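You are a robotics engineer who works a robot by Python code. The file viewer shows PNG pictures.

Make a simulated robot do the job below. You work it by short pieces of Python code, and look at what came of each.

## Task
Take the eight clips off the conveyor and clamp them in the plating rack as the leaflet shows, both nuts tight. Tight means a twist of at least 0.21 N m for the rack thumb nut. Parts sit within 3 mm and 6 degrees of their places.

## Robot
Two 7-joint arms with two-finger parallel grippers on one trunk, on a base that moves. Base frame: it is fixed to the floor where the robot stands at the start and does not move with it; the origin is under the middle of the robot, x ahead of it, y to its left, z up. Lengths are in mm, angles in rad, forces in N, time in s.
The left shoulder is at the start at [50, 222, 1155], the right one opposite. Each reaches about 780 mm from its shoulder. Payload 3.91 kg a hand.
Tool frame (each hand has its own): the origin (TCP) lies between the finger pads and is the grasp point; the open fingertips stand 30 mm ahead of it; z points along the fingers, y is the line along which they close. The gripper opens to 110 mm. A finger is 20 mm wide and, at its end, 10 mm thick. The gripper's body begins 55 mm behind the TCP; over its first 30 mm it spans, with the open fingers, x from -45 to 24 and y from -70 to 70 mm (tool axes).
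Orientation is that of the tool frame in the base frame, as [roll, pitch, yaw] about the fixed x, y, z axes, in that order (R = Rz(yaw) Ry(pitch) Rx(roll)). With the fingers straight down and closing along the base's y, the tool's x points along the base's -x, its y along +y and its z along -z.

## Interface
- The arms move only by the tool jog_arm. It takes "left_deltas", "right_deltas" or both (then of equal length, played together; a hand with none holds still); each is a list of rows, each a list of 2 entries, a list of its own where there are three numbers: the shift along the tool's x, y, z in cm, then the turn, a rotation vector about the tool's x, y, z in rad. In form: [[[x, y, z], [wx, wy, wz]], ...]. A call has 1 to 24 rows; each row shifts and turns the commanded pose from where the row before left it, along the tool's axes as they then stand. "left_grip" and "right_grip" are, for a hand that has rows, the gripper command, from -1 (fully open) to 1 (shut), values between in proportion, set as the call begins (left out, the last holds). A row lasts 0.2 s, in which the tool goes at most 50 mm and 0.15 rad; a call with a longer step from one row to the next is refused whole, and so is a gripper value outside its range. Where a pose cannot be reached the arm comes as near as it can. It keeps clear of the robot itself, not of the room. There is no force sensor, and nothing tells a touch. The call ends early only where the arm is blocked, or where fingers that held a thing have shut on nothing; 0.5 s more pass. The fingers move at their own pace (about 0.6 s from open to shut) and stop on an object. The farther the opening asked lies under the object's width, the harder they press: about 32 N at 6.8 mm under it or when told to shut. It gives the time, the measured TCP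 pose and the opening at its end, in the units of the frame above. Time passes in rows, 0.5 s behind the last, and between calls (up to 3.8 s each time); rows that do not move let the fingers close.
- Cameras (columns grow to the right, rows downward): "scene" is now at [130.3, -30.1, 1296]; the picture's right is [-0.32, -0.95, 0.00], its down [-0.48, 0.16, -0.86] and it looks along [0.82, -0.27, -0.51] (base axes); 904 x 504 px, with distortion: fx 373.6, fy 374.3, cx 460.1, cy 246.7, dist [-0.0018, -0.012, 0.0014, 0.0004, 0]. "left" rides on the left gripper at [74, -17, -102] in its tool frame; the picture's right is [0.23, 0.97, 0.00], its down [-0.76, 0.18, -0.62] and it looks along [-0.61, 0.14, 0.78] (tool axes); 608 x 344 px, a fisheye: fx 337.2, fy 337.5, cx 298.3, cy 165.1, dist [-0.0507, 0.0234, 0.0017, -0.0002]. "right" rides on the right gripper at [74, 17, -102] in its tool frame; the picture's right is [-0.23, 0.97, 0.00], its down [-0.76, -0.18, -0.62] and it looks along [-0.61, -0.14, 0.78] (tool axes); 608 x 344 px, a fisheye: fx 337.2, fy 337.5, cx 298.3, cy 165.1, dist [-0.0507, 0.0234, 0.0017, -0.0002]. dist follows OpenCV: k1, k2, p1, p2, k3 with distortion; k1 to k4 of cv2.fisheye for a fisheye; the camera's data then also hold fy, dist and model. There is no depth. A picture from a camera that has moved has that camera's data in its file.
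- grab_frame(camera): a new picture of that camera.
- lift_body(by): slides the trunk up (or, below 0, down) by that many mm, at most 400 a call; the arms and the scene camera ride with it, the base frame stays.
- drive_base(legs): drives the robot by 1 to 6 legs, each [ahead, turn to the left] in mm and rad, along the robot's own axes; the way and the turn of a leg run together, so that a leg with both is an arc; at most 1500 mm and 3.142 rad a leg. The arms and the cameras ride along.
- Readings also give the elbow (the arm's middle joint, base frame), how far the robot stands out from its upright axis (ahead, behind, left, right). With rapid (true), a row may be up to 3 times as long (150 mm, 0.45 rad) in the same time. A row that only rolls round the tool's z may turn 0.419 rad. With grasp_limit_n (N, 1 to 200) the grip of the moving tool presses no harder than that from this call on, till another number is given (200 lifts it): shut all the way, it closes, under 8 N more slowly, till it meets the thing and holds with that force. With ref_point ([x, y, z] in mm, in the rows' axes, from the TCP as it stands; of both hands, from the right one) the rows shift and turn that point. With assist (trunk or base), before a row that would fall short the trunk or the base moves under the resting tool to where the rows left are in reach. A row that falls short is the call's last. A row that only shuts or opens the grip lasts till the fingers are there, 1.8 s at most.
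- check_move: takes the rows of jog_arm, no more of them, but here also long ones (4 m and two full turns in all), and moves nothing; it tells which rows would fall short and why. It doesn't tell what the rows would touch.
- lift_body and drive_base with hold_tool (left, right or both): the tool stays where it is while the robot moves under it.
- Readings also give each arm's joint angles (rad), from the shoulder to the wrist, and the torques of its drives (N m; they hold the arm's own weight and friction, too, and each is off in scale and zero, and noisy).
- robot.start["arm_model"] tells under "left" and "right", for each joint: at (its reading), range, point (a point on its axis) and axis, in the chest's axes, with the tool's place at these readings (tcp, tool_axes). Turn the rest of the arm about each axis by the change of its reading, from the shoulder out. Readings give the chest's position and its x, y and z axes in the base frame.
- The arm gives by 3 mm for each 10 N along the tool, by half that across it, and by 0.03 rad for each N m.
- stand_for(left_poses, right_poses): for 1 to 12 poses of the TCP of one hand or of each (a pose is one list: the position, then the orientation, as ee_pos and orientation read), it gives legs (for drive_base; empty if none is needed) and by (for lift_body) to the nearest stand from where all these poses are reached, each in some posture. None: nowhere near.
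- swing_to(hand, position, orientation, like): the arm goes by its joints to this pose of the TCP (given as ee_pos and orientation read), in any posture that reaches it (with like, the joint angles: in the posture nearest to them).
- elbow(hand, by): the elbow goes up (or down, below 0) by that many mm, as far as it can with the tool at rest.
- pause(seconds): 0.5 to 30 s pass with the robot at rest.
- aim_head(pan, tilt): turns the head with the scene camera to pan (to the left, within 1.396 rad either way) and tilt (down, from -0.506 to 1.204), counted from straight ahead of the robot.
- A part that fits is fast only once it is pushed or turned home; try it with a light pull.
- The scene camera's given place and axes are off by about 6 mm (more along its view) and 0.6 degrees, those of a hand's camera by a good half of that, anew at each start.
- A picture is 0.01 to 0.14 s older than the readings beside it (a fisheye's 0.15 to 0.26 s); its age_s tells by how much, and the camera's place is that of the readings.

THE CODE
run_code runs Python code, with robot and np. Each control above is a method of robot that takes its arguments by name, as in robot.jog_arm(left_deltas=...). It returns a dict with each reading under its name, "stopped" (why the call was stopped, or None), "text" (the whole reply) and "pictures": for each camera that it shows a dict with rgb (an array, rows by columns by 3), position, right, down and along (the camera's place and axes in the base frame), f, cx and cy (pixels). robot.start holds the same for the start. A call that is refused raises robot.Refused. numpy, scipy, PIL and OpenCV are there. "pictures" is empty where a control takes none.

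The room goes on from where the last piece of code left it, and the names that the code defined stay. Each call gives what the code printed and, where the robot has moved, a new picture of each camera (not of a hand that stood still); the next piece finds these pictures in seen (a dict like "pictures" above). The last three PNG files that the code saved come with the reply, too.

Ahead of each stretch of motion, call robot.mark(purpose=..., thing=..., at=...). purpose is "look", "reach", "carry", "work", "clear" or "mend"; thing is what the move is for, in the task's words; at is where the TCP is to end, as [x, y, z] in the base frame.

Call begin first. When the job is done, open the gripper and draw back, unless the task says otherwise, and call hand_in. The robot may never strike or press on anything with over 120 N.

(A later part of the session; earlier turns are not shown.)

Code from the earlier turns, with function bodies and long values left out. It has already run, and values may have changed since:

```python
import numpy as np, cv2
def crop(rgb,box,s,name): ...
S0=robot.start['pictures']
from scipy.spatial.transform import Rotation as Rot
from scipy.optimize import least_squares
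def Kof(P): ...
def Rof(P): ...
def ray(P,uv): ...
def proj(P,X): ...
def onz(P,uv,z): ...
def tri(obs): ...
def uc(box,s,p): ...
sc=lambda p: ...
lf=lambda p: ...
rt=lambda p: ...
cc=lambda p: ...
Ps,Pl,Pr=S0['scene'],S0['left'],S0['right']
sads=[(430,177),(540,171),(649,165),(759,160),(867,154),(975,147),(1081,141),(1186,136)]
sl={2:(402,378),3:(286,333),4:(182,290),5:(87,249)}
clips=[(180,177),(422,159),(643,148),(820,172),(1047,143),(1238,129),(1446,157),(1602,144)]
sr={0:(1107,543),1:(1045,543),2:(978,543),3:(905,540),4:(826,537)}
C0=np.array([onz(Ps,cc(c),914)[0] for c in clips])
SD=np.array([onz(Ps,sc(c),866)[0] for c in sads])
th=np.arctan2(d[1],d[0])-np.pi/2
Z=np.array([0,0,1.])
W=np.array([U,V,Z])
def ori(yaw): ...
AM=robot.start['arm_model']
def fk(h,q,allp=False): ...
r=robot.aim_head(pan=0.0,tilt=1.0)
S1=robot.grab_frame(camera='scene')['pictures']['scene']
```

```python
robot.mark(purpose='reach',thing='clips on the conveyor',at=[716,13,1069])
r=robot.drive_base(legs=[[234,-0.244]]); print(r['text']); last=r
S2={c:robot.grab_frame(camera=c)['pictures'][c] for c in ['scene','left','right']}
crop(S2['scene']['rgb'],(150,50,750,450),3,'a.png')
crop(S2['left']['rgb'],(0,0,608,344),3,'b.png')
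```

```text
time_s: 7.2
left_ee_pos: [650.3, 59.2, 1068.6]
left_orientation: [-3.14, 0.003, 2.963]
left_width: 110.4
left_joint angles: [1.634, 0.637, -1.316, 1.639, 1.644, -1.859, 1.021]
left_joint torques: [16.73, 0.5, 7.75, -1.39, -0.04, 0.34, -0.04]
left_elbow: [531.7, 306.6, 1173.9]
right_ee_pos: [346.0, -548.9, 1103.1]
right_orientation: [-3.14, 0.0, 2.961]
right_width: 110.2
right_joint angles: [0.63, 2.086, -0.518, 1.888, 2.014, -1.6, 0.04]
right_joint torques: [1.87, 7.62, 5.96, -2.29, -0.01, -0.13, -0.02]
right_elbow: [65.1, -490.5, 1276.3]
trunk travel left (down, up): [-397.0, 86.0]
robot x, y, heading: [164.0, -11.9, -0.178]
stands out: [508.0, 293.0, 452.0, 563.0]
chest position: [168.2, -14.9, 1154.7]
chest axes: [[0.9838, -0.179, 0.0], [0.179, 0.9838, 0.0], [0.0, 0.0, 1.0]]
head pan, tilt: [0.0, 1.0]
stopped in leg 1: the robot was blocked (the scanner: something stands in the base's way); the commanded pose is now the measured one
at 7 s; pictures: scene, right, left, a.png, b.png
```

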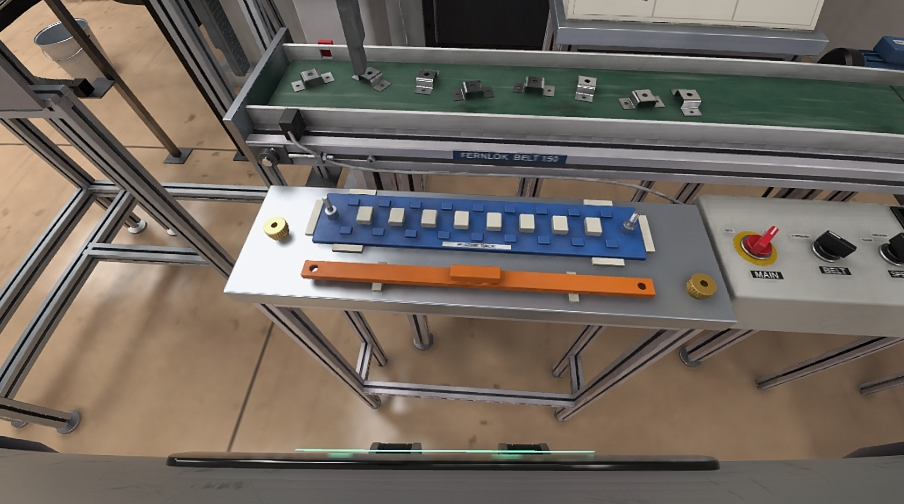

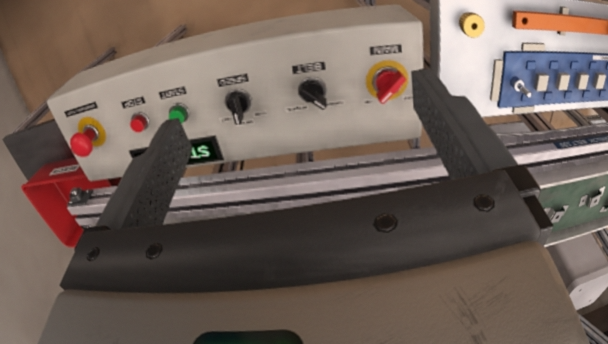

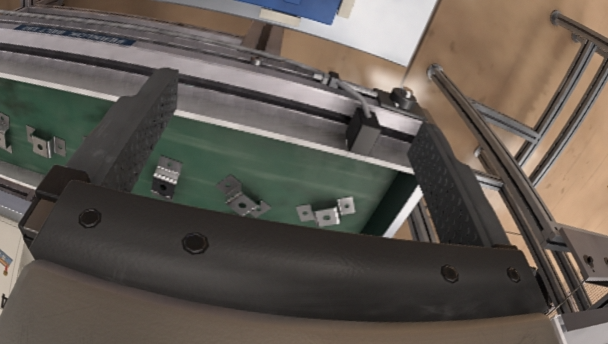

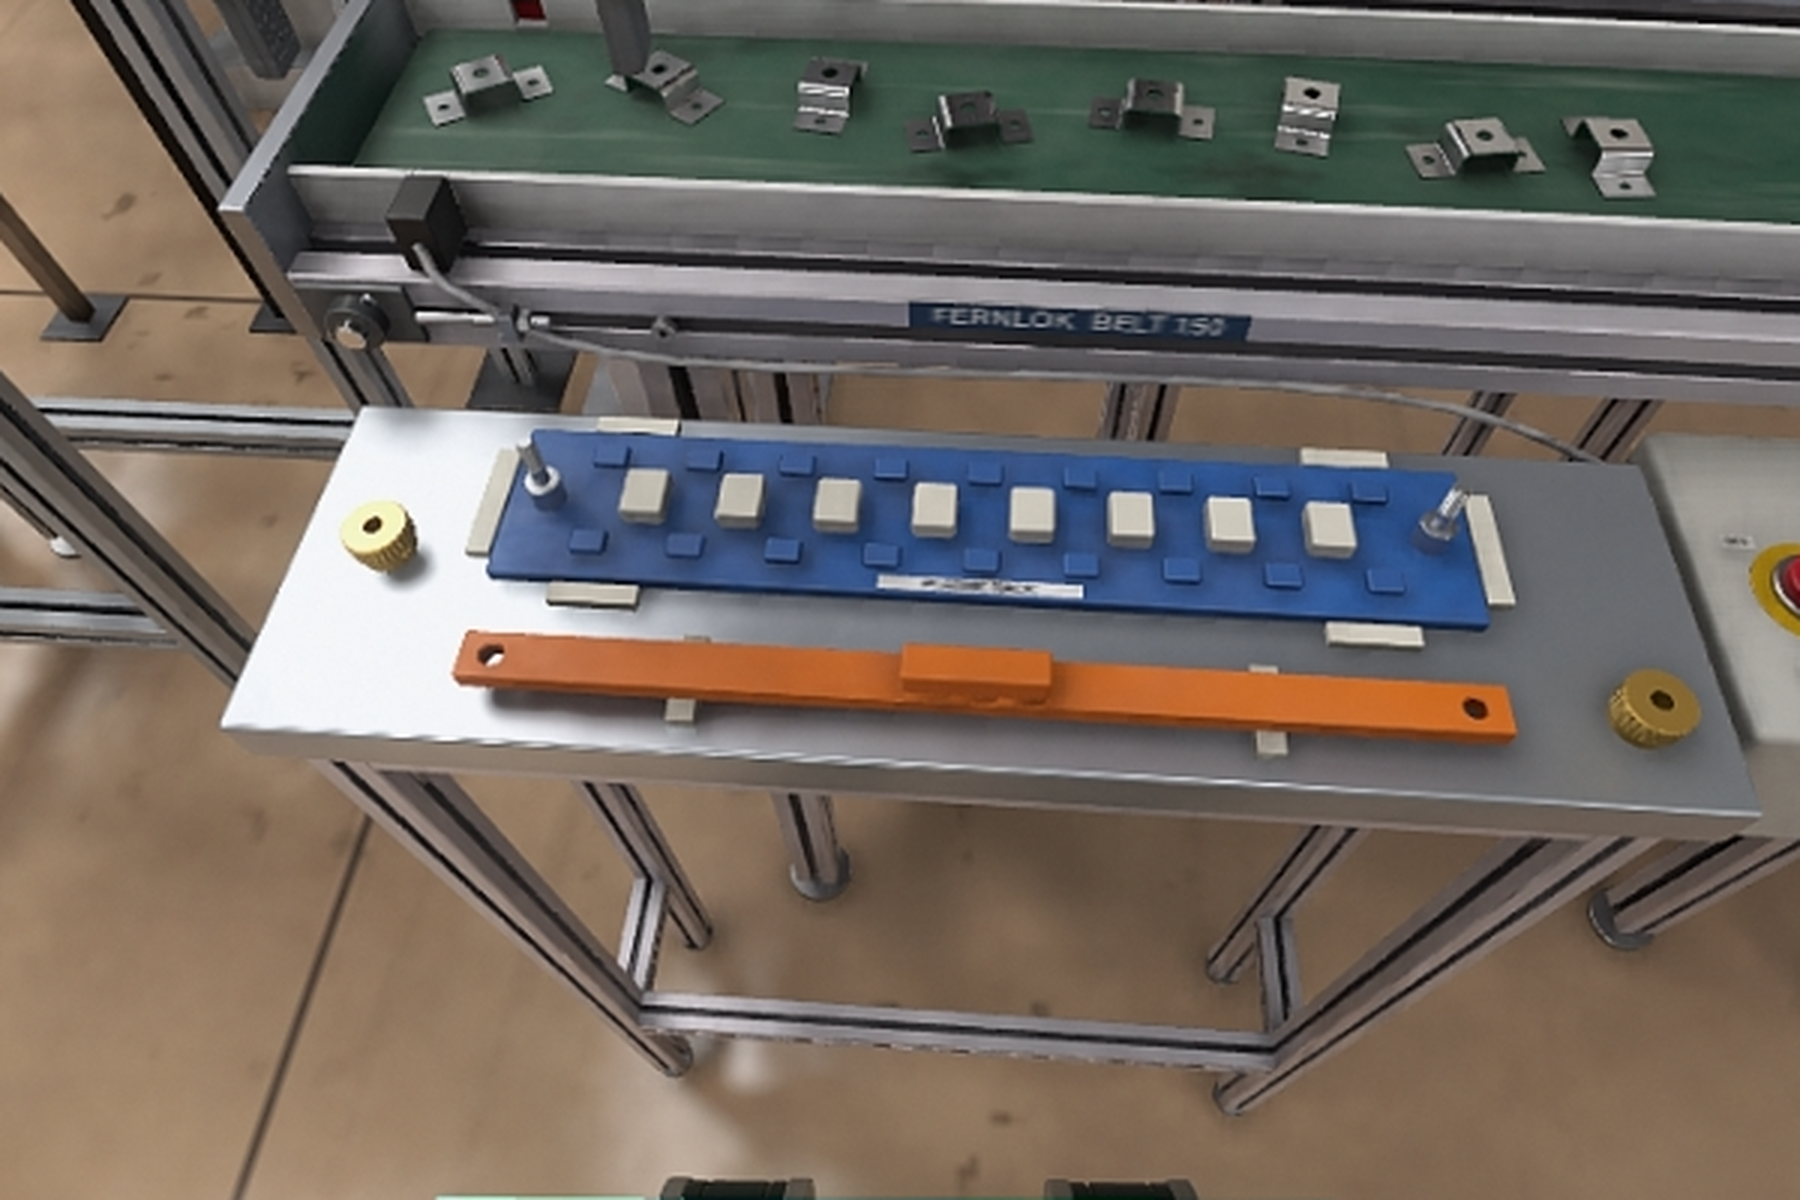

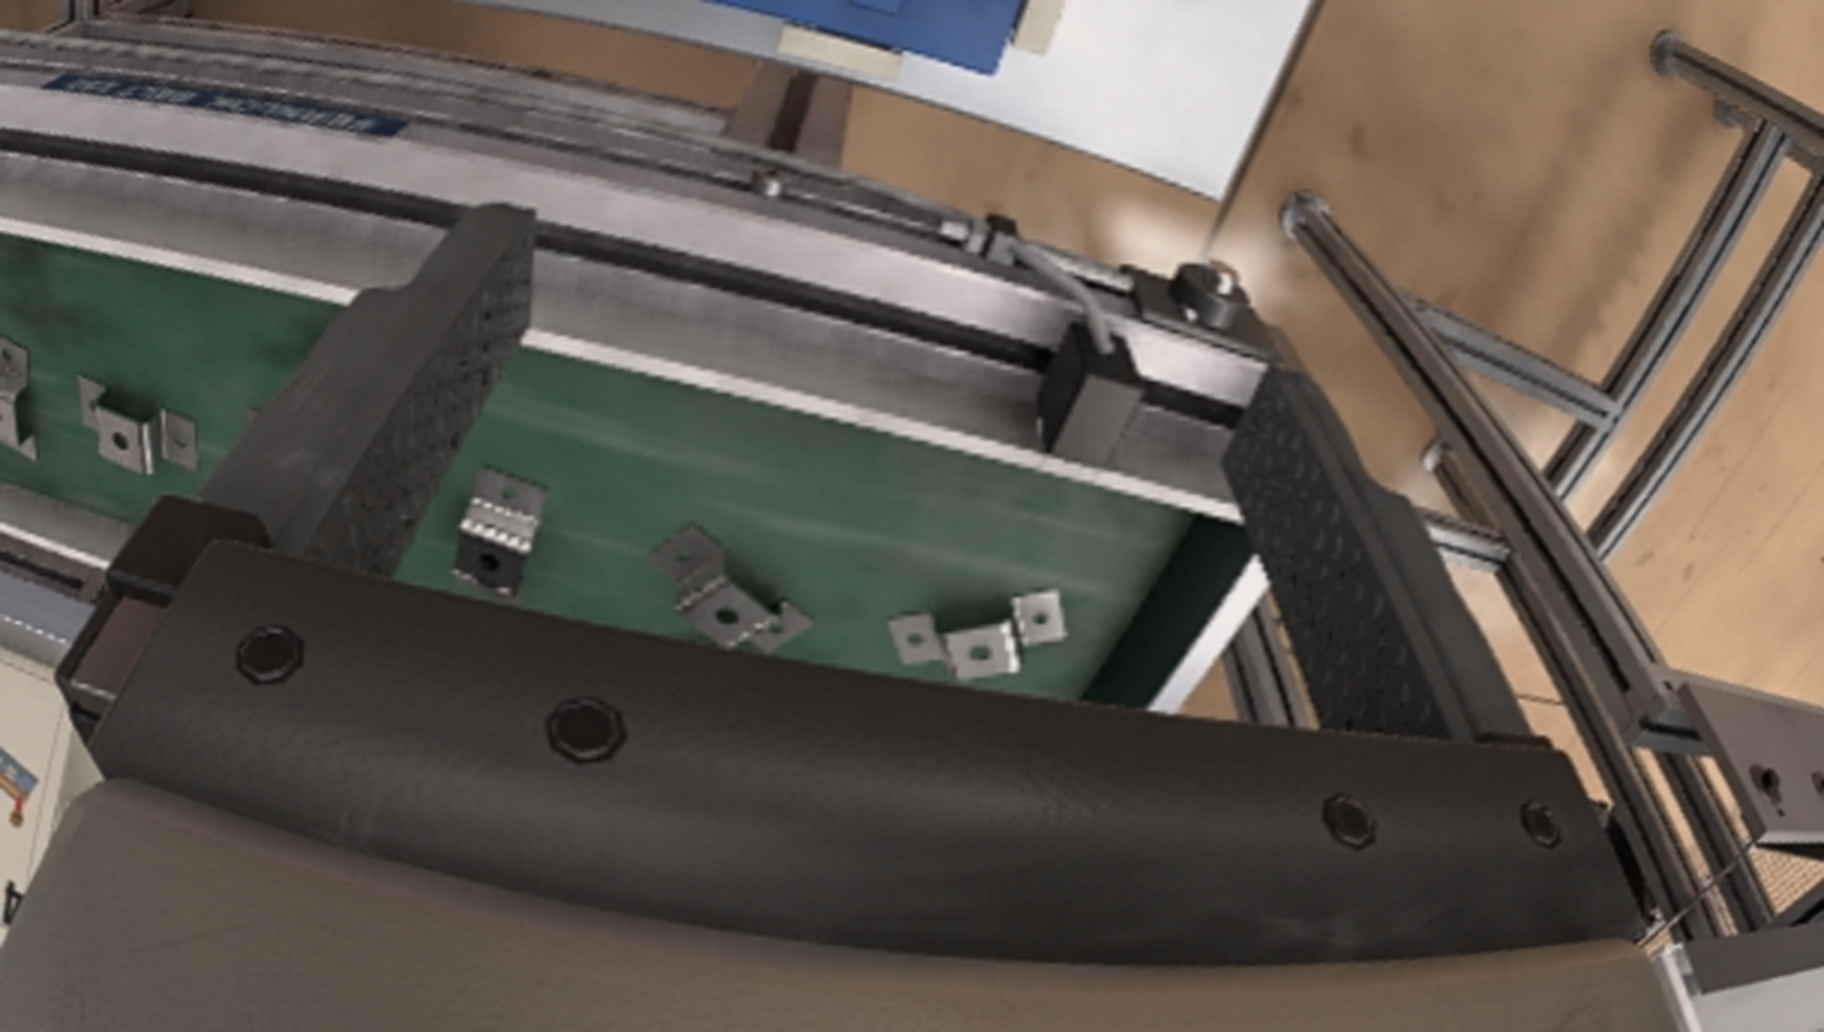

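```python
def grab(c,n=4):
    Ps_=[robot.grab_frame(camera=c)['pictures'][c] for _ in range(n)]
    P=dict(Ps_[-1]); P['img']=np.mean([p['rgb'].astype(np.float32) for p in Ps_],axis=0); P['rgb']=P['img'].round().astype(np.uint8)
    P['dev']=float(np.std(Ps_[0]['rgb'].astype(float)-Ps_[-1]['rgb']))
    return P
S2={c:grab(c) for c in ['scene','left','right']}
print([S2[c]['dev'] for c in S2])
crop(S2['right']['rgb'],(420,0,608,130),8,'a.png')
crop(S2['right']['rgb'],(520,160,608,250),10,'b.png')
crop(S2['left']['rgb'],(130,140,380,240),7,'c.png')
import time
```

```text
[1.0812747896229227, 3.11786742523565, 2.4686880363639236]
at 7 s; pictures: a.png, b.png, c.png
```

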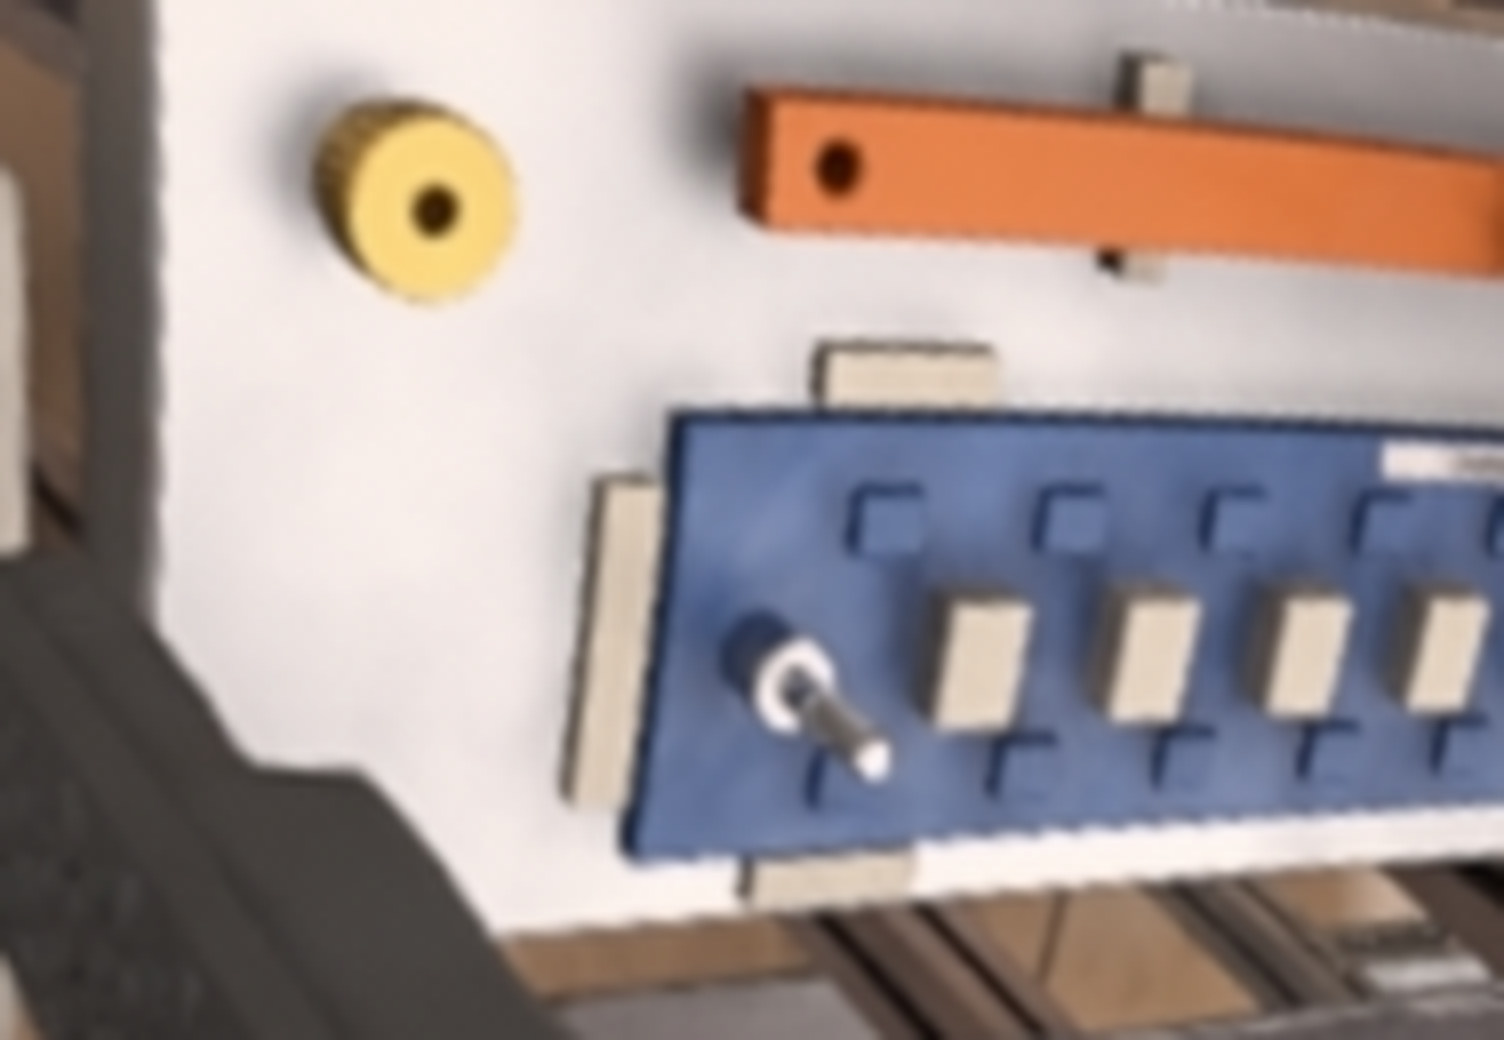

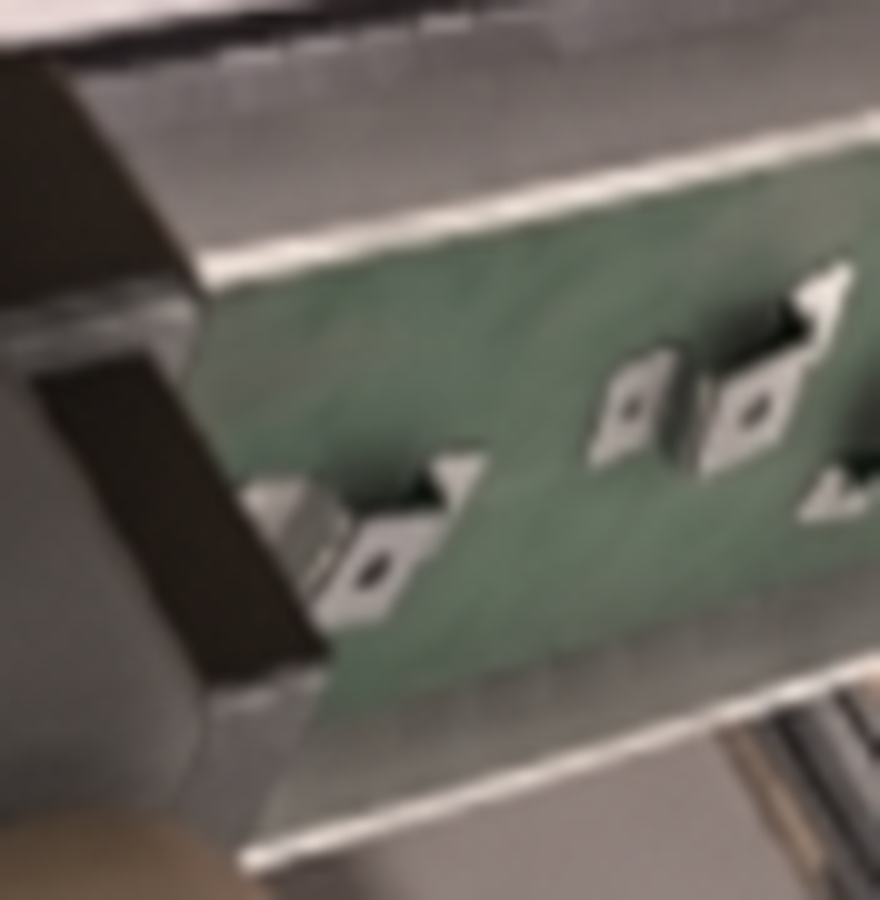

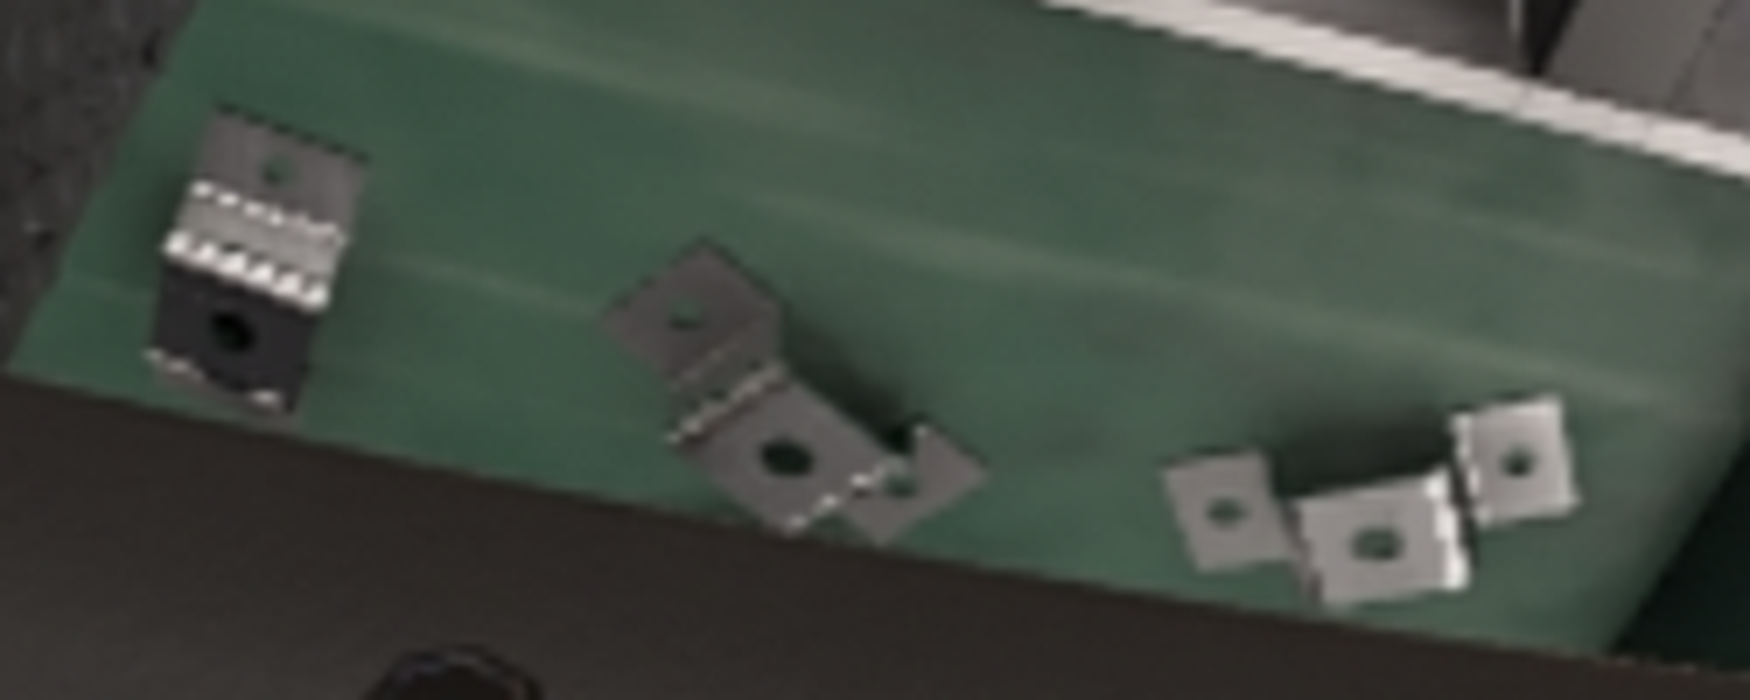

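```python
PAR={};PRI={}
def addp(n,v,s=1e3): PAR[n]=float(v); PRI[n]=(float(v),s)
for c,(st,sr_) in {'scene':(5,0.008),'left':(3,0.005),'right':(3,0.005)}.items():
    for k in range(3): addp(f'{c}_t{k}',0,st*(1.4 if k==2 else 1)); addp(f'{c}_r{k}',0,sr_)
    addp(f'{c}_f',0,0.003)
PICS={}
def addpic(n,cam,P,st=0.3,sr=0.001):
    PICS[n]=(cam,P)
    for k in range(3): addp(f'{n}_t{k}',0,st); addp(f'{n}_r{k}',0,sr)
def corr(P,cam,p=None,n=None):
    p=p or PAR
    t=np.array([p[f'{cam}_t{k}'] for k in range(3)]); r=np.array([p[f'{cam}_r{k}'] for k in range(3)])
    if n: t=t+[p[f'{n}_t{k}'] for k in range(3)]; r=r+[p[f'{n}_r{k}'] for k in range(3)]
    R=Rof(P); Q=dict(P); Q['position']=P['position']+R@t; R=R@cv2.Rodrigues(r)[0]
    Q['right'],Q['down'],Q['along']=R.T; Q['f']=P['f']*(1+p[f'{cam}_f']); Q['fy']=P['fy']*(1+p[f'{cam}_f'])
    return Q
def cam(n,p=None): return corr(PICS[n][1],PICS[n][0],p,n)
for n,c,P in [('s0','scene',Ps),('l0','left',Pl),('r0','right',Pr),('s1','scene',S1)]: addpic(n,c,P,1.5,0.002)
for n,c in [('s2','scene'),('l2','left'),('r2','right')]: addpic(n,c,S2[c])
for n,v in dict(rack_x=565,rack_y=-113,rack_a=th,rack_z=850,pitch=43,sad_h=13,stud_v=196,stud_h=40,rack_hu=41,rack_hv=213,
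   bar_x=478,bar_y=-90,bar_a=th,bar_z=865,bar_hu=12,bar_hv=208,nutL_x=600,nutL_y=150,nutR_x=421,nutR_y=-352,nut_z=866,belt_z=898,clip_h=16,clip_fh=24,clip_hl=32,clip_hw=12).items(): addp(n,v)
addp('clip_t',1.2,0.2)
yaw0=[1.9,0.7,0,1.7,1.5,0,1.8,0.3]
yaw0=[-1.05,0.8,-0.1,-1.35,1.5,-0.2,-1.3,0.3]
for i in range(8): addp(f'c{i}_x',C0[i,0]); addp(f'c{i}_y',C0[i,1]); addp(f'c{i}_a',th+yaw0[i])
def loc(p,o,L,z):
    L=np.array(L,float); a=p[o+'_a']; c,s=np.cos(a),np.sin(a)
    return np.stack([p[o+'_x']+c*L[...,0]-s*L[...,1],p[o+'_y']+s*L[...,0]+c*L[...,1],z+L[...,2]],-1)
def pt(p,k):
    t=k[0]
    if t=='sad': return loc(p,'rack',[0,(3.5-k[1])*p['pitch'],p['sad_h']],p['rack_z'])
    if t=='stud': return loc(p,'rack',[0,k[1]*p['stud_v'],p['stud_h']],p['rack_z'])
    if t=='rc': return loc(p,'rack',[k[1]*p['rack_hu'],k[2]*p['rack_hv'],0],p['rack_z'])
    if t=='bh': return loc(p,'bar',[0,k[1]*p['stud_v'],0],p['bar_z'])
    if t=='bc': return loc(p,'bar',[k[1]*p['bar_hu'],k[2]*p['bar_hv'],0],p['bar_z'])
    if t=='nut': return np.array([p[f'nut{k[1]}_x'],p[f'nut{k[1]}_y'],p['nut_z']])
    if t=='ch': return loc(p,f'c{k[1]}',[k[2]*p['clip_fh'],0,p['clip_h'] if k[2]==0 else p['clip_t']*0.7],p['belt_z'])
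    if t=='cc': return loc(p,f'c{k[1]}',[k[2]*p['clip_hl'],k[3]*p['clip_hw'],p['clip_t']*0.7],p['belt_z'])
OBS=[]
def ob(n,f,d):
    for k,uv in d.items(): OBS.append((n,k,np.array(f(uv))))
ob('s0',sc,{**{('sad',i):sads[i] for i in range(8)},('nut','L'):(99,244),('nut','R'):(1551,268),('bh',1):(234,371),('bh',-1):(1359,299),('stud',1):(294,132),('stud',-1):(1302,80),('rc',-1,1):(233,290),('rc',-1,-1):(1367,220)})
ob('s0',cc,{('ch',i,0):clips[i] for i in range(8)})
ob('l0',lf,{**{('sad',i):sl[i] for i in sl},('nut','L'):(1064,562),('bh',1):(911,275),('stud',1):(778,603),('rc',-1,1):(921,428),('rc',1,1):(832,643),('bc',1,1):(948,332),('bc',-1,1):(979,262),('ch',4,0):(25,813)})
ob('r0',rt,{**{('sad',i):sr[i] for i in sr},('ch',0,0):(1062,990),('ch',1,0):(935,1020)})
s1=lambda p:uc((0,0),2,p)
ob('s1',s1,{('nut','L'):(729,246),('nut','R'):(1449,422),('bh',1):(785,312),('bh',-1):(1335,410),('ch',5,0):(1293,78),('ch',7,0):(1483,119),('ch',6,0):(1393,111),('ch',1,0):(912,30)})
s2=lambda p:uc((150,50),3,p)
ob('s2',s2,{**{('sad',i):q for i,q in enumerate([(644,489),(740,494),(837,499),(934,504),(1032,508),(1131,513),(1230,518),(1329,523)])},
 ('nut','L'):(372,523),('nut','R'):(1661,699),('bh',1):(490,655),('bh',-1):(1475,707),('stud',1):(523,447),('stud',-1):(1460,494),('rc',-1,1):(486,570),('rc',-1,-1):(1491,624),('rc',1,1):(535,429),('rc',1,-1):(1453,473),
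 ('ch',0,0):(480,72),('ch',0,-1):(444,107),('ch',0,1):(533,81),('ch',1,0):(661,69),('ch',1,-1):(695,105),('ch',2,0):(829,71),('ch',2,-1):(821,121),('ch',3,0):(964,105),('ch',3,-1):(924,134),('ch',3,1):(1014,126),
 ('ch',4,0):(1153,92),('ch',4,-1):(1197,122),('ch',4,1):(1106,113),('ch',5,0):(1312,92),('ch',5,-1):(1302,142),('ch',6,0):(1484,134),('ch',6,-1):(1428,160),('ch',7,0):(1619,132),('ch',7,-1):(1625,185)})
ob('r2',lambda p:uc((420,0),8,p),{('nut','R'):(434,210),('bh',-1):(839,167),('stud',-1):(874,760),('sad',7):(981,666),('sad',6):(1154,659),('sad',5):(1308,656),('sad',4):(1447,654),('rc',-1,-1):(686,423),('rc',1,-1):(637,862),('bc',1,-1):(765,229),('bc',-1,-1):(773,98)})
ob('r2',lambda p:uc((520,160),10,p),{('ch',4,0):(374,568),('ch',3,0):(755,413),('ch',3,1):(632,410)})
ob('l2',lambda p:uc((130,140),7,p),{('ch',2,0):(231,331),('ch',2,-1):(274,171),('ch',1,0):(786,458),('ch',1,-1):(685,319),('ch',1,1):(899,484),('ch',0,0):(1378,544),('ch',0,-1):(1517,462),('ch',0,1):(1224,512),
  ('cc',0,-1,1):(1580,503),('cc',0,-1,-1):(1558,396),('cc',0,1,-1):(1162,466),('cc',0,1,1):(1200,574),('cc',1,-1,1):(704,241),('cc',1,-1,-1):(594,322),('cc',1,1,1):(991,468),('cc',2,-1,-1):(218,108),('cc',2,-1,1):(371,161)})
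ob('l2',lambda p:uc((0,0),3,p),{('ch',4,0):(120,440),('ch',4,1):(179,438),('rc',1,1):(994,74)})
def resid(p,det=False):
    cams={n:cam(n,p) for n in set(o[0] for o in OBS)}; out=[]
    for n in sorted(cams):
        oo=[o for o in OBS if o[0]==n]
        e=proj(cams[n],[pt(p,o[1]) for o in oo])-np.array([o[2] for o in oo]); out.append(e.ravel()/0.4)
        if det:
            print(n,'rms',np.sqrt((e**2).mean()).round(2),[(o[1],x.round(1)) for o,x in zip(oo,e) if np.abs(x).max()>1])
    return np.concatenate(out)
def solve(fn,names,loss='soft_l1',upd=True):
    sc_=np.array([0.002 if (n.endswith('_a') or n[-3:-1]=='_r' or n.endswith('_f')) else 1. for n in names])
    mu=np.array([PRI[n][0] for n in names]); sg=np.array([PRI[n][1] for n in names]); x0=np.array([PAR[n] for n in names])
    def f(d):
        x=x0+d*sc_; p=dict(PAR); p.update(zip(names,x)); r=fn(p)
        r=np.sign(r)*np.sqrt(4*np.log1p(r*r/4)) if loss=='cauchy' else np.sign(r)*np.sqrt(2*2*(np.sqrt(1+r*r/2)-1))
        return np.r_[r,(x-mu)/sg]
    s=least_squares(f,np.zeros(len(names)),method='lm',diff_step=None,xtol=1e-5,ftol=1e-6)
    sd=np.sqrt(np.diag(np.linalg.pinv(s.jac.T@s.jac)))*sc_
    if upd: PAR.update(zip(names,x0+s.x*sc_))
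    return dict(zip(names,sd))
sd=solve(resid,list(PAR)); resid(PAR,True)
def show(sd,skip=()):
    print('; '.join(f'{n}={PAR[n]:.4g}±{sd[n]:.2g}' for n in sd if n.split('_')[0] not in PICS and n.split('_')[0] not in skip))
show(sd)
```

```text
l0 rms 0.37 [(('stud', 1), array([ 0.4, -1.3]))]
l2 rms 0.36 [(('cc', 1, 1, 1), array([0.2, 1. ]))]
r0 rms 0.36 []
r2 rms 0.28 []
s0 rms 0.21 []
s1 rms 0.38 [(('ch', 6, 0), array([ 1. , -0.3]))]
s2 rms 0.41 [(('stud', -1), array([ 0.1, -1.6])), (('ch', 3, 0), array([1.6, 0.4]))]
scene_t0=4.052±2.3; scene_r0=0.002858±0.0031; scene_t1=5.036±2; scene_r1=-0.002564±0.0024; scene_t2=-6.017±2.6; scene_r2=-0.001276±0.0023; scene_f=-0.001253±0.0027; left_t0=-1.46±2.4; left_r0=0.0006991±0.0036; left_t1=0.4831±2.3; left_r1=-0.001066±0.0033; left_t2=3.904±2.6; left_r2=-0.001412±0.0026; left_f=0.0005373±0.0027; right_t0=4.189±2.3; right_r0=0.001291±0.0035; right_t1=1.227±2.1; right_r1=0.0007506±0.0036; right_t2=-0.2196±2.8; right_r2=-0.004584±0.0029; right_f=-0.0003593±0.0026; rack_x=566.2±2.4; rack_y=-114±2.1; rack_a=-0.2404±0.0029; rack_z=847.3±2.7; pitch=43.88±0.22; sad_h=11.01±0.36; stud_v=199.7±0.95; stud_h=39.04±0.55; rack_hu=41.13±0.29; rack_hv=218.9±1; bar_x=480.4±2.2; bar_y=-92.99±2.1; bar_a=-0.2386±0.0028; bar_z=858.4±2.6; bar_hu=10.59±0.25; bar_hv=214.2±1; nutL_x=604.7±2.8; nutL_y=154.7±2.7; nutR_x=423.1±2.1; nutR_y=-362.1±2.1; nut_z=858.8±2.6; belt_z=901.7±2.8; clip_h=13.68±0.29; clip_fh=23.75±0.21; clip_hl=31.98±0.27; clip_hw=12.89±0.22; clip_t=1.2±0.2; c0_x=850.9±3.6; c0_y=99.1±2.8; c0_a=-1.272±0.0089; c1_x=836.9±3.4; c1_y=6.251±2.5; c1_a=0.7503±0.0096; c2_x=817.1±3.3; c2_y=-81.29±2.4; c2_a=-0.3914±0.015; c3_x=774.3±3.1; c3_y=-147.1±2.3; c3_a=-1.586±0.029; c4_x=767.1±3.1; c4_y=-243±2.2; c4_a=1.23±0.024; c5_x=755.1±3.1; c5_y=-322.9±2.3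; c5_a=-0.4151±0.031; c6_x=706.4±3; c6_y=-394.4±2.4; c6_a=-1.642±0.047; c7_x=696.5±3; c7_y=-463.1±2.6; c7_a=-0.1413±0.034
at 7 s; pictures: none, as the robot has not moved
```

```python
from scipy.spatial.transform import Slerp
def Rt(psi,lam=0.):
    F=np.array([np.cos(psi),np.sin(psi),0]); y=np.array([-np.sin(psi),np.cos(psi),0]); z=-Z*np.cos(lam)+F*np.sin(lam)
    return np.array([np.cross(y,z),y,z]).T
def pose(h,r=None):
    r=r or last; return np.array(r[h+'_ee_pos'],float),Rot.from_euler('xyz',r[h+'_orientation']).as_matrix()
def rows_of(ps):
    return [[list(map(float,R0.T@(p1-p0)/10)),list(map(float,Rot.from_matrix(R0.T@R1).as_rotvec()))] for (p0,R0),(p1,R1) in zip(ps[:-1],ps[1:])]
def path(wps,v=38,w=0.13,blend=30,n=None,ramp=2.0):
    # dense polyline with rounded corners, then a smooth speed profile
    P=[];Q=[];R0=wps[0][1]; k=v/w
    for (p0,Ra),(p1,Rb) in zip(wps[:-1],wps[1:]):
        rv=Rot.from_matrix(Ra.T@Rb).as_rotvec(); m=max(2,int(max(np.linalg.norm(p1-p0),np.linalg.norm(rv)*k)))
        for t in np.arange(m)/m: P.append(p0+(p1-p0)*t); Q.append(Rot.from_matrix(R0.T@Ra@Rot.from_rotvec(rv*t).as_matrix()).as_rotvec())
    P.append(wps[-1][0]);Q.append(Rot.from_matrix(R0.T@wps[-1][1]).as_rotvec()); A=np.c_[np.array(P),np.array(Q)]
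    if len(wps)>2 and blend:
        b=int(blend); A=np.r_[np.repeat(A[:1],2*b,0),A,np.repeat(A[-1:],2*b,0)]; ker=np.ones(2*b+1)/(2*b+1)
        A=np.array([np.convolve(A[:,j],ker,'valid') for j in range(6)]).T
    RR=Rot.from_rotvec(A[:,3:]); ds=np.maximum(np.linalg.norm(np.diff(A[:,:3],axis=0),axis=1),(RR[:-1].inv()*RR[1:]).magnitude()*k)+1e-9; s=np.r_[0,np.cumsum(ds)]
    def prof(n): i=np.arange(n)+.5; return np.minimum(1,np.minimum(i,n-i)/ramp)
    if n is None:
        n=2
        while prof(n).sum()*v<s[-1]: n+=1
    f=prof(n); t=np.r_[0,np.cumsum(f)]/f.sum()*s[-1]
    B=np.array([np.interp(t,s,A[:,j]) for j in range(6)]).T
    return [(b[:3],R0@Rot.from_rotvec(b[3:]).as_matrix()) for b in B]
def gw(w): return float(np.clip(1-2*w/110,-1,1))
LOG=[]
def brief(h,r):
    print(h,'t',r['time_s'],'pos',r[h+'_ee_pos'],'ori',r[h+'_orientation'],'w',r[h+'_width'],'q',r[h+'_joint angles'],'tq',r[h+'_joint torques'],'elbow',r[h+'_elbow'],'chest',r['chest position'],'STOP:' ,r['stopped'])
def jog(h,rows,grip=None,**kw):
    global last
    a={h+'_deltas':rows}
    if grip is not None: a[h+'_grip']=gw(grip)
    r=robot.jog_arm(**a,**kw); last=r; LOG.append({k:v for k,v in r.items() if k!='pictures'}); brief(h,r); return r
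def go(h,wps,grip=None,lim=None,**kw):
    rows=rows_of(path([pose(h)]+wps,**kw)); assert len(rows)<=24,len(rows)
    r=jog(h,rows,grip,**({'grasp_limit_n':lim} if lim else {}))
    p,R=pose(h); print(' rows',len(rows),'err',(p-wps[-1][0]).round(1),Rot.from_matrix(R@wps[-1][1].T).as_rotvec().round(4)); return r
ZR=[[0,0,0],[0,0,0]]
def chk(h,wps):
    r=robot.check_move(**{h+'_deltas':rows_of([pose(h)]+wps)}); print(r['text']); return r
# clip: hand, hand yaw less clip yaw, lean, saddle, hand yaw less rack yaw
PLAN={2:('left',0,0.31,2,0),1:('left',-np.pi/2,0.27,1,-np.pi/2),0:('left',np.pi/2,0.24,0,-np.pi/2),
      7:('right',0,0.08,7,0),5:('right',0,0.16,5,0),3:('right',np.pi/2,0.24,3,np.pi/2),4:('right',-np.pi/2,0.18,4,np.pi/2),6:('right',np.pi/2,0.04,6,np.pi/2)}
def tcp_at(c,R,lam,clear=3.5):
    # c: clip's foot centre; the fingers' middle line passes 10 mm over it, the lowest corner `clear` over it
    z=R[:,2]; tz=clear+10*abs(np.sin(lam)); tip=c+Z*10+z*(10-tz)/np.cos(lam); return tip-30*z
def grasp(i,up=0):
    h,o,lam,_,_=PLAN[i]; R=Rt(PAR[f'c{i}_a']+o,lam); return tcp_at(loc(PAR,f'c{i}',[0,0,0],PAR['belt_z']),R,lam)+Z*up,R
def seat(j): return loc(PAR,'rack',[0,(3.5-j)*PAR['pitch'],0],PAR['rack_z'])
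def place(i,up=0):
    h,_,lam,j,o=PLAN[i]; R=Rt(PAR['rack_a']+o,lam); return tcp_at(seat(j),R,lam)+Z*up,R
for h in ['left','right']:
    w=[]
    for i in PLAN:
        if PLAN[i][0]==h: w+=[grasp(i,60),grasp(i),place(i,110),place(i)]
    chk(h,w)
crop(S2['left']['rgb'],(100,50,200,170),8,'a.png');crop(S2['left']['rgb'],(390,105,490,225),8,'b.png')
```

```text
every row is in reach
every row is in reach
at 7 s; pictures: scene, a.png, b.png
```

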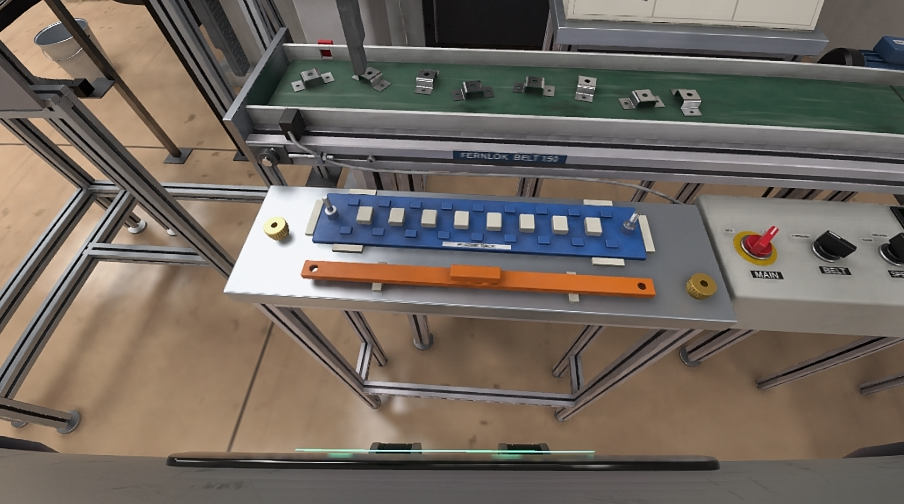

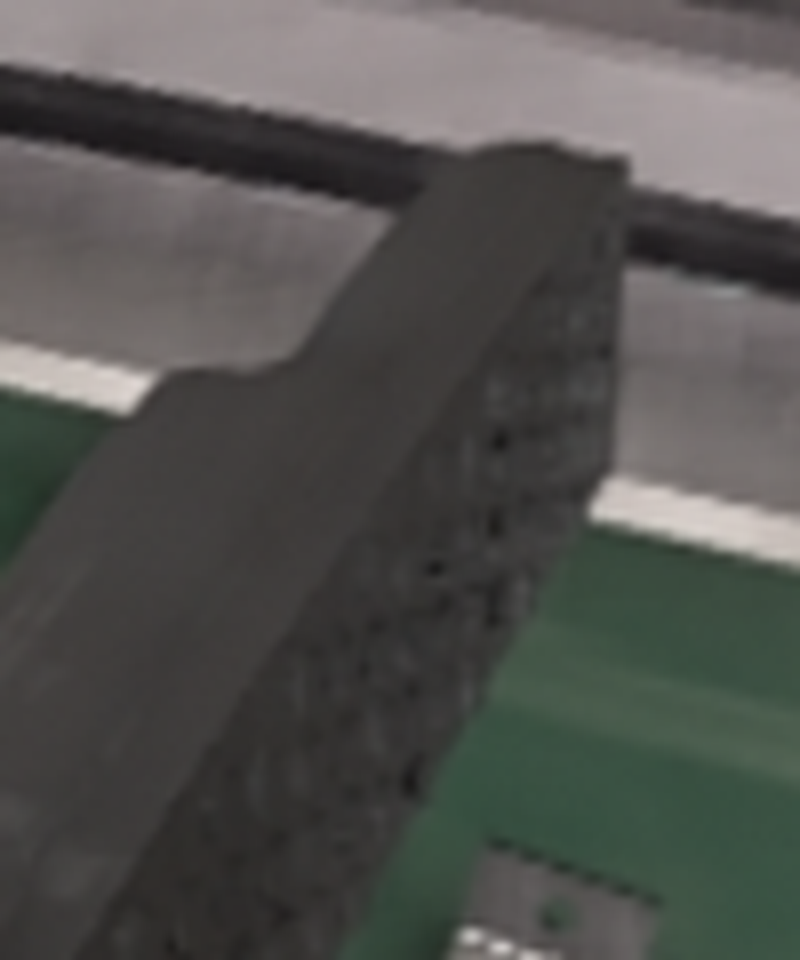

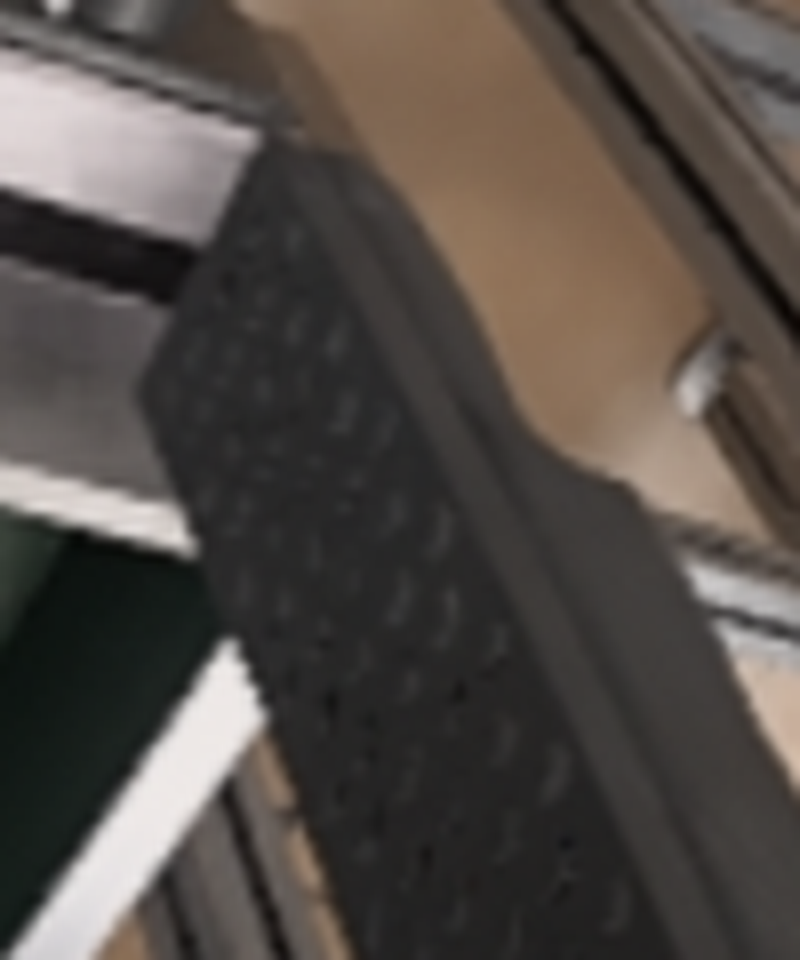

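```python
def fingers(h,r=None):
    r=r or last; p,R=pose(h,r); w=r[h+'_width']/2
    return np.array([p+R@np.array([sx*10,sy*w,30]) for sy in (-1,1) for sx in (1,-1)])
print(proj(S2['left'],fingers('left'))); print(proj(cam('l2'),fingers('left')))
print([uc((100,50),8,(629,157)),uc((100,50),8,(613,468)),uc((390,105),8,(268,133)),uc((390,105),8,(132,392))])
print(proj(S2['right'],fingers('right'))); print(proj(cam('r2'),fingers('right')))
crop(S2['right']['rgb'],(120,100,220,200),8,'a.png');crop(S0['right']['rgb'],(390,50,490,150),8,'b.png');crop(S0['right']['rgb'],(120,100,220,200),8,'c.png')
```

```text
[[180.557  71.787]
 [178.286 110.272]
 [414.941 120.61 ]
 [399.367 153.279]]
[[181.353  68.215]
 [178.857 107.902]
 [421.181 119.129]
 [405.016 152.544]]
[(178.1875, 69.1875), (176.1875, 108.0625), (423.0625, 121.1875), (406.0625, 153.5625)]
[[183.923 123.423]
 [199.334 155.825]
 [417.256  75.909]
 [419.175 113.942]]
[[176.104 120.989]
 [191.54  153.301]
 [408.156  73.526]
 [410.603 111.862]]
at 7 s; pictures: a.png, b.png, c.png
```

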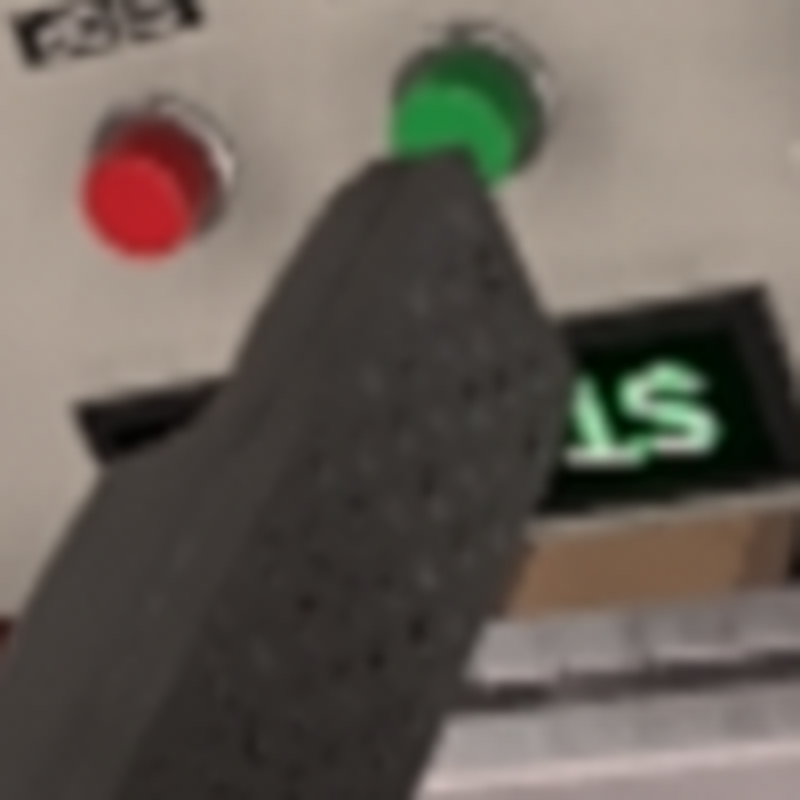

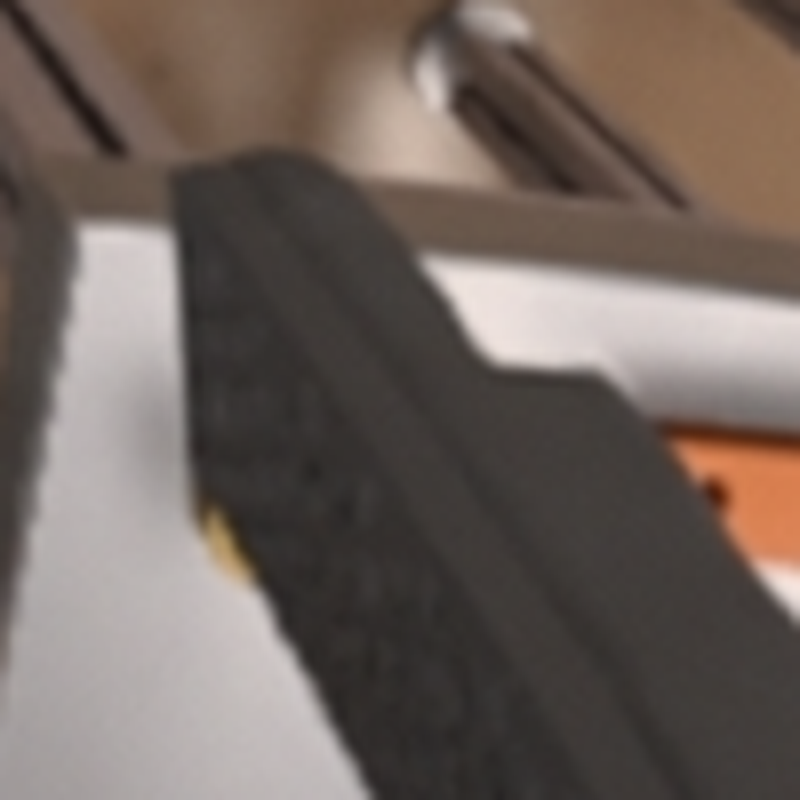

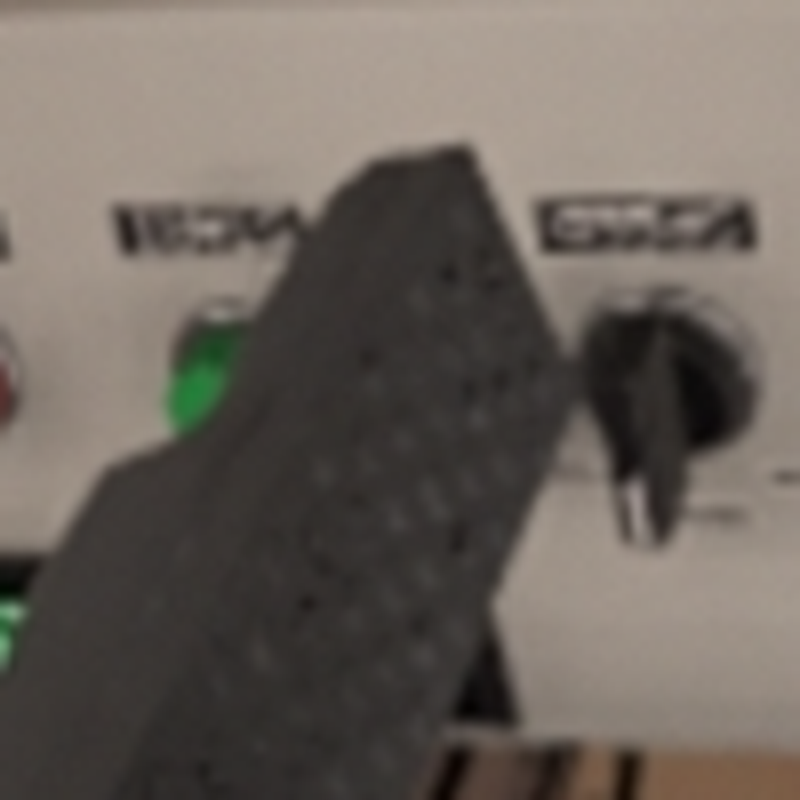

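```python
addp('fing_z',30,0.7); addp('fing_x',10,0.3); addp('fing_dw',0,0.3)
FOBS=[]
def fob(h,P,r,uvs):
    p,R=pose(h,r)
    for (sy,sx),uv in zip([(-1,1),(-1,-1),(1,1),(1,-1)],uvs):
        if uv is not None: FOBS.append((h,P,p,R,r[h+'_width'],sx,sy,np.array(uv)))
fob('left',S2['left'],last,[uc((100,50),8,(629,157)),uc((100,50),8,(613,468)),uc((390,105),8,(268,133)),uc((390,105),8,(132,392))])
fob('right',S2['right'],last,[uc((120,100),8,(471,142)),uc((120,100),8,(584,388)),uc((390,50),8,(171,172)),uc((390,50),8,(194,487))])
def fres(p): return np.concatenate([proj(corr(P,h,p),t+R@np.array([sx*p['fing_x'],sy*(w/2+p['fing_dw']),p['fing_z']]))[0]-uv for h,P,t,R,w,sx,sy,uv in FOBS])/0.5
sd=solve(lambda p:np.r_[resid(p),fres(p)],list(PAR)); resid(PAR,True); print(fres(PAR)*.5); show(sd)
robot.mark(purpose='reach',thing='clip',at=grasp(2)[0].tolist())
go('left',[grasp(2,35)],grip=46,lim=20)
Pn=grab('left'); crop(Pn['rgb'],(150,20,450,220),6,'a.png')
```

```text
l0 rms 0.36 [(('stud', 1), array([ 0.3, -1.2]))]
l2 rms 0.36 [(('cc', 1, 1, 1), array([0.2, 1. ]))]
r0 rms 0.36 [(('ch', 1, 0), array([0.4, 1. ]))]
r2 rms 0.28 []
s0 rms 0.21 []
s1 rms 0.38 []
s2 rms 0.42 [(('stud', -1), array([ 0.1, -1.6])), (('ch', 3, 0), array([1.6, 0.5]))]
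[ 0.213 -0.188 -0.087  0.13  -0.555 -0.207  0.331  0.315 -0.257  0.086  0.382  1.094  0.306  0.025 -0.428 -1.904]
scene_t0=4.582±1.3; scene_r0=0.002097±0.0029; scene_t1=5.284±1.5; scene_r1=-0.003251±0.0021; scene_t2=-4.328±1.9; scene_r2=-0.0028±0.0014; scene_f=-0.001267±0.0026; left_t0=-1.233±0.52; left_r0=0.0005446±0.0035; left_t1=-0.3915±0.66; left_r1=-0.0009818±0.003; left_t2=6.436±1; left_r2=-0.002844±0.0015; left_f=0.0002125±0.0026; right_t0=3.391±0.52; right_r0=0.0009164±0.0031; right_t1=2.917±0.64; right_r1=-0.0003838±0.0028; right_t2=0.008887±1.1; right_r2=-0.009785±0.0016; right_f=0.0004508±0.0025; rack_x=567.2±0.86; rack_y=-114.4±0.6; rack_a=-0.2382±0.0016; rack_z=844.7±1.4; pitch=43.96±0.11; sad_h=10.96±0.36; stud_v=200.1±0.39; stud_h=39.16±0.53; rack_hu=41.24±0.23; rack_hv=219.3±0.44; bar_x=481.2±0.81; bar_y=-93.47±0.62; bar_a=-0.2368±0.0016; bar_z=855.9±1.4; bar_hu=10.62±0.24; bar_hv=214.6±0.47; nutL_x=605.3±1.2; nutL_y=154.9±0.85; nutR_x=424.4±0.86; nutR_y=-363.4±0.79; nut_z=856.2±1.4; belt_z=899.2±1.6; clip_h=13.68±0.28; clip_fh=23.78±0.19; clip_hl=32±0.23; clip_hw=12.9±0.21; clip_t=1.2±0.2; c0_x=851.8±1.5; c0_y=99.52±0.91; c0_a=-1.27±0.0085; c1_x=838±1.4; c1_y=6.595±0.69; c1_a=0.7518±0.0093; c2_x=818.3±1.4; c2_y=-81.09±0.69; c2_a=-0.3905±0.015; c3_x=775.7±1.3; c3_y=-147.1±0.72; c3_a=-1.583±0.029; c4_x=768.7±1.3; c4_y=-243.2±0.77; c4_a=1.234±0.024; c5_x=756.8±1.4; c5_y=-323.3±0.93; c5_a=-0.4138±0.031; c6_x=708.2±1.5; c6_y=-395±1.1; c6_a=-1.64±0.047; c7_x=698.4±1.4; c7_y=-463.9±1.3; c7_a=-0.1396±0.034; fing_z=29.89±0.67; fing_x=9.726±0.11; fing_dw=0.12±0.28
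left t 9.7 pos [809.6, -79.2, 968.1] ori [3.139, 0.309, 2.753] w 45.5 q [1.518, 0.075, -1.457, 0.74, 1.318, -1.33, 0.464] tq [21.61, 0.16, 5.04, -0.84, -0.15, 0.48, -0.1] elbow [550.5, 145.6, 1143.8] chest [168.2, -14.9, 1154.8] STOP: None
 rows 9 err [-1.3 -1.2 -1.3] [ 0.003 -0.     0.003]
at 10 s; pictures: scene, left, a.png
```

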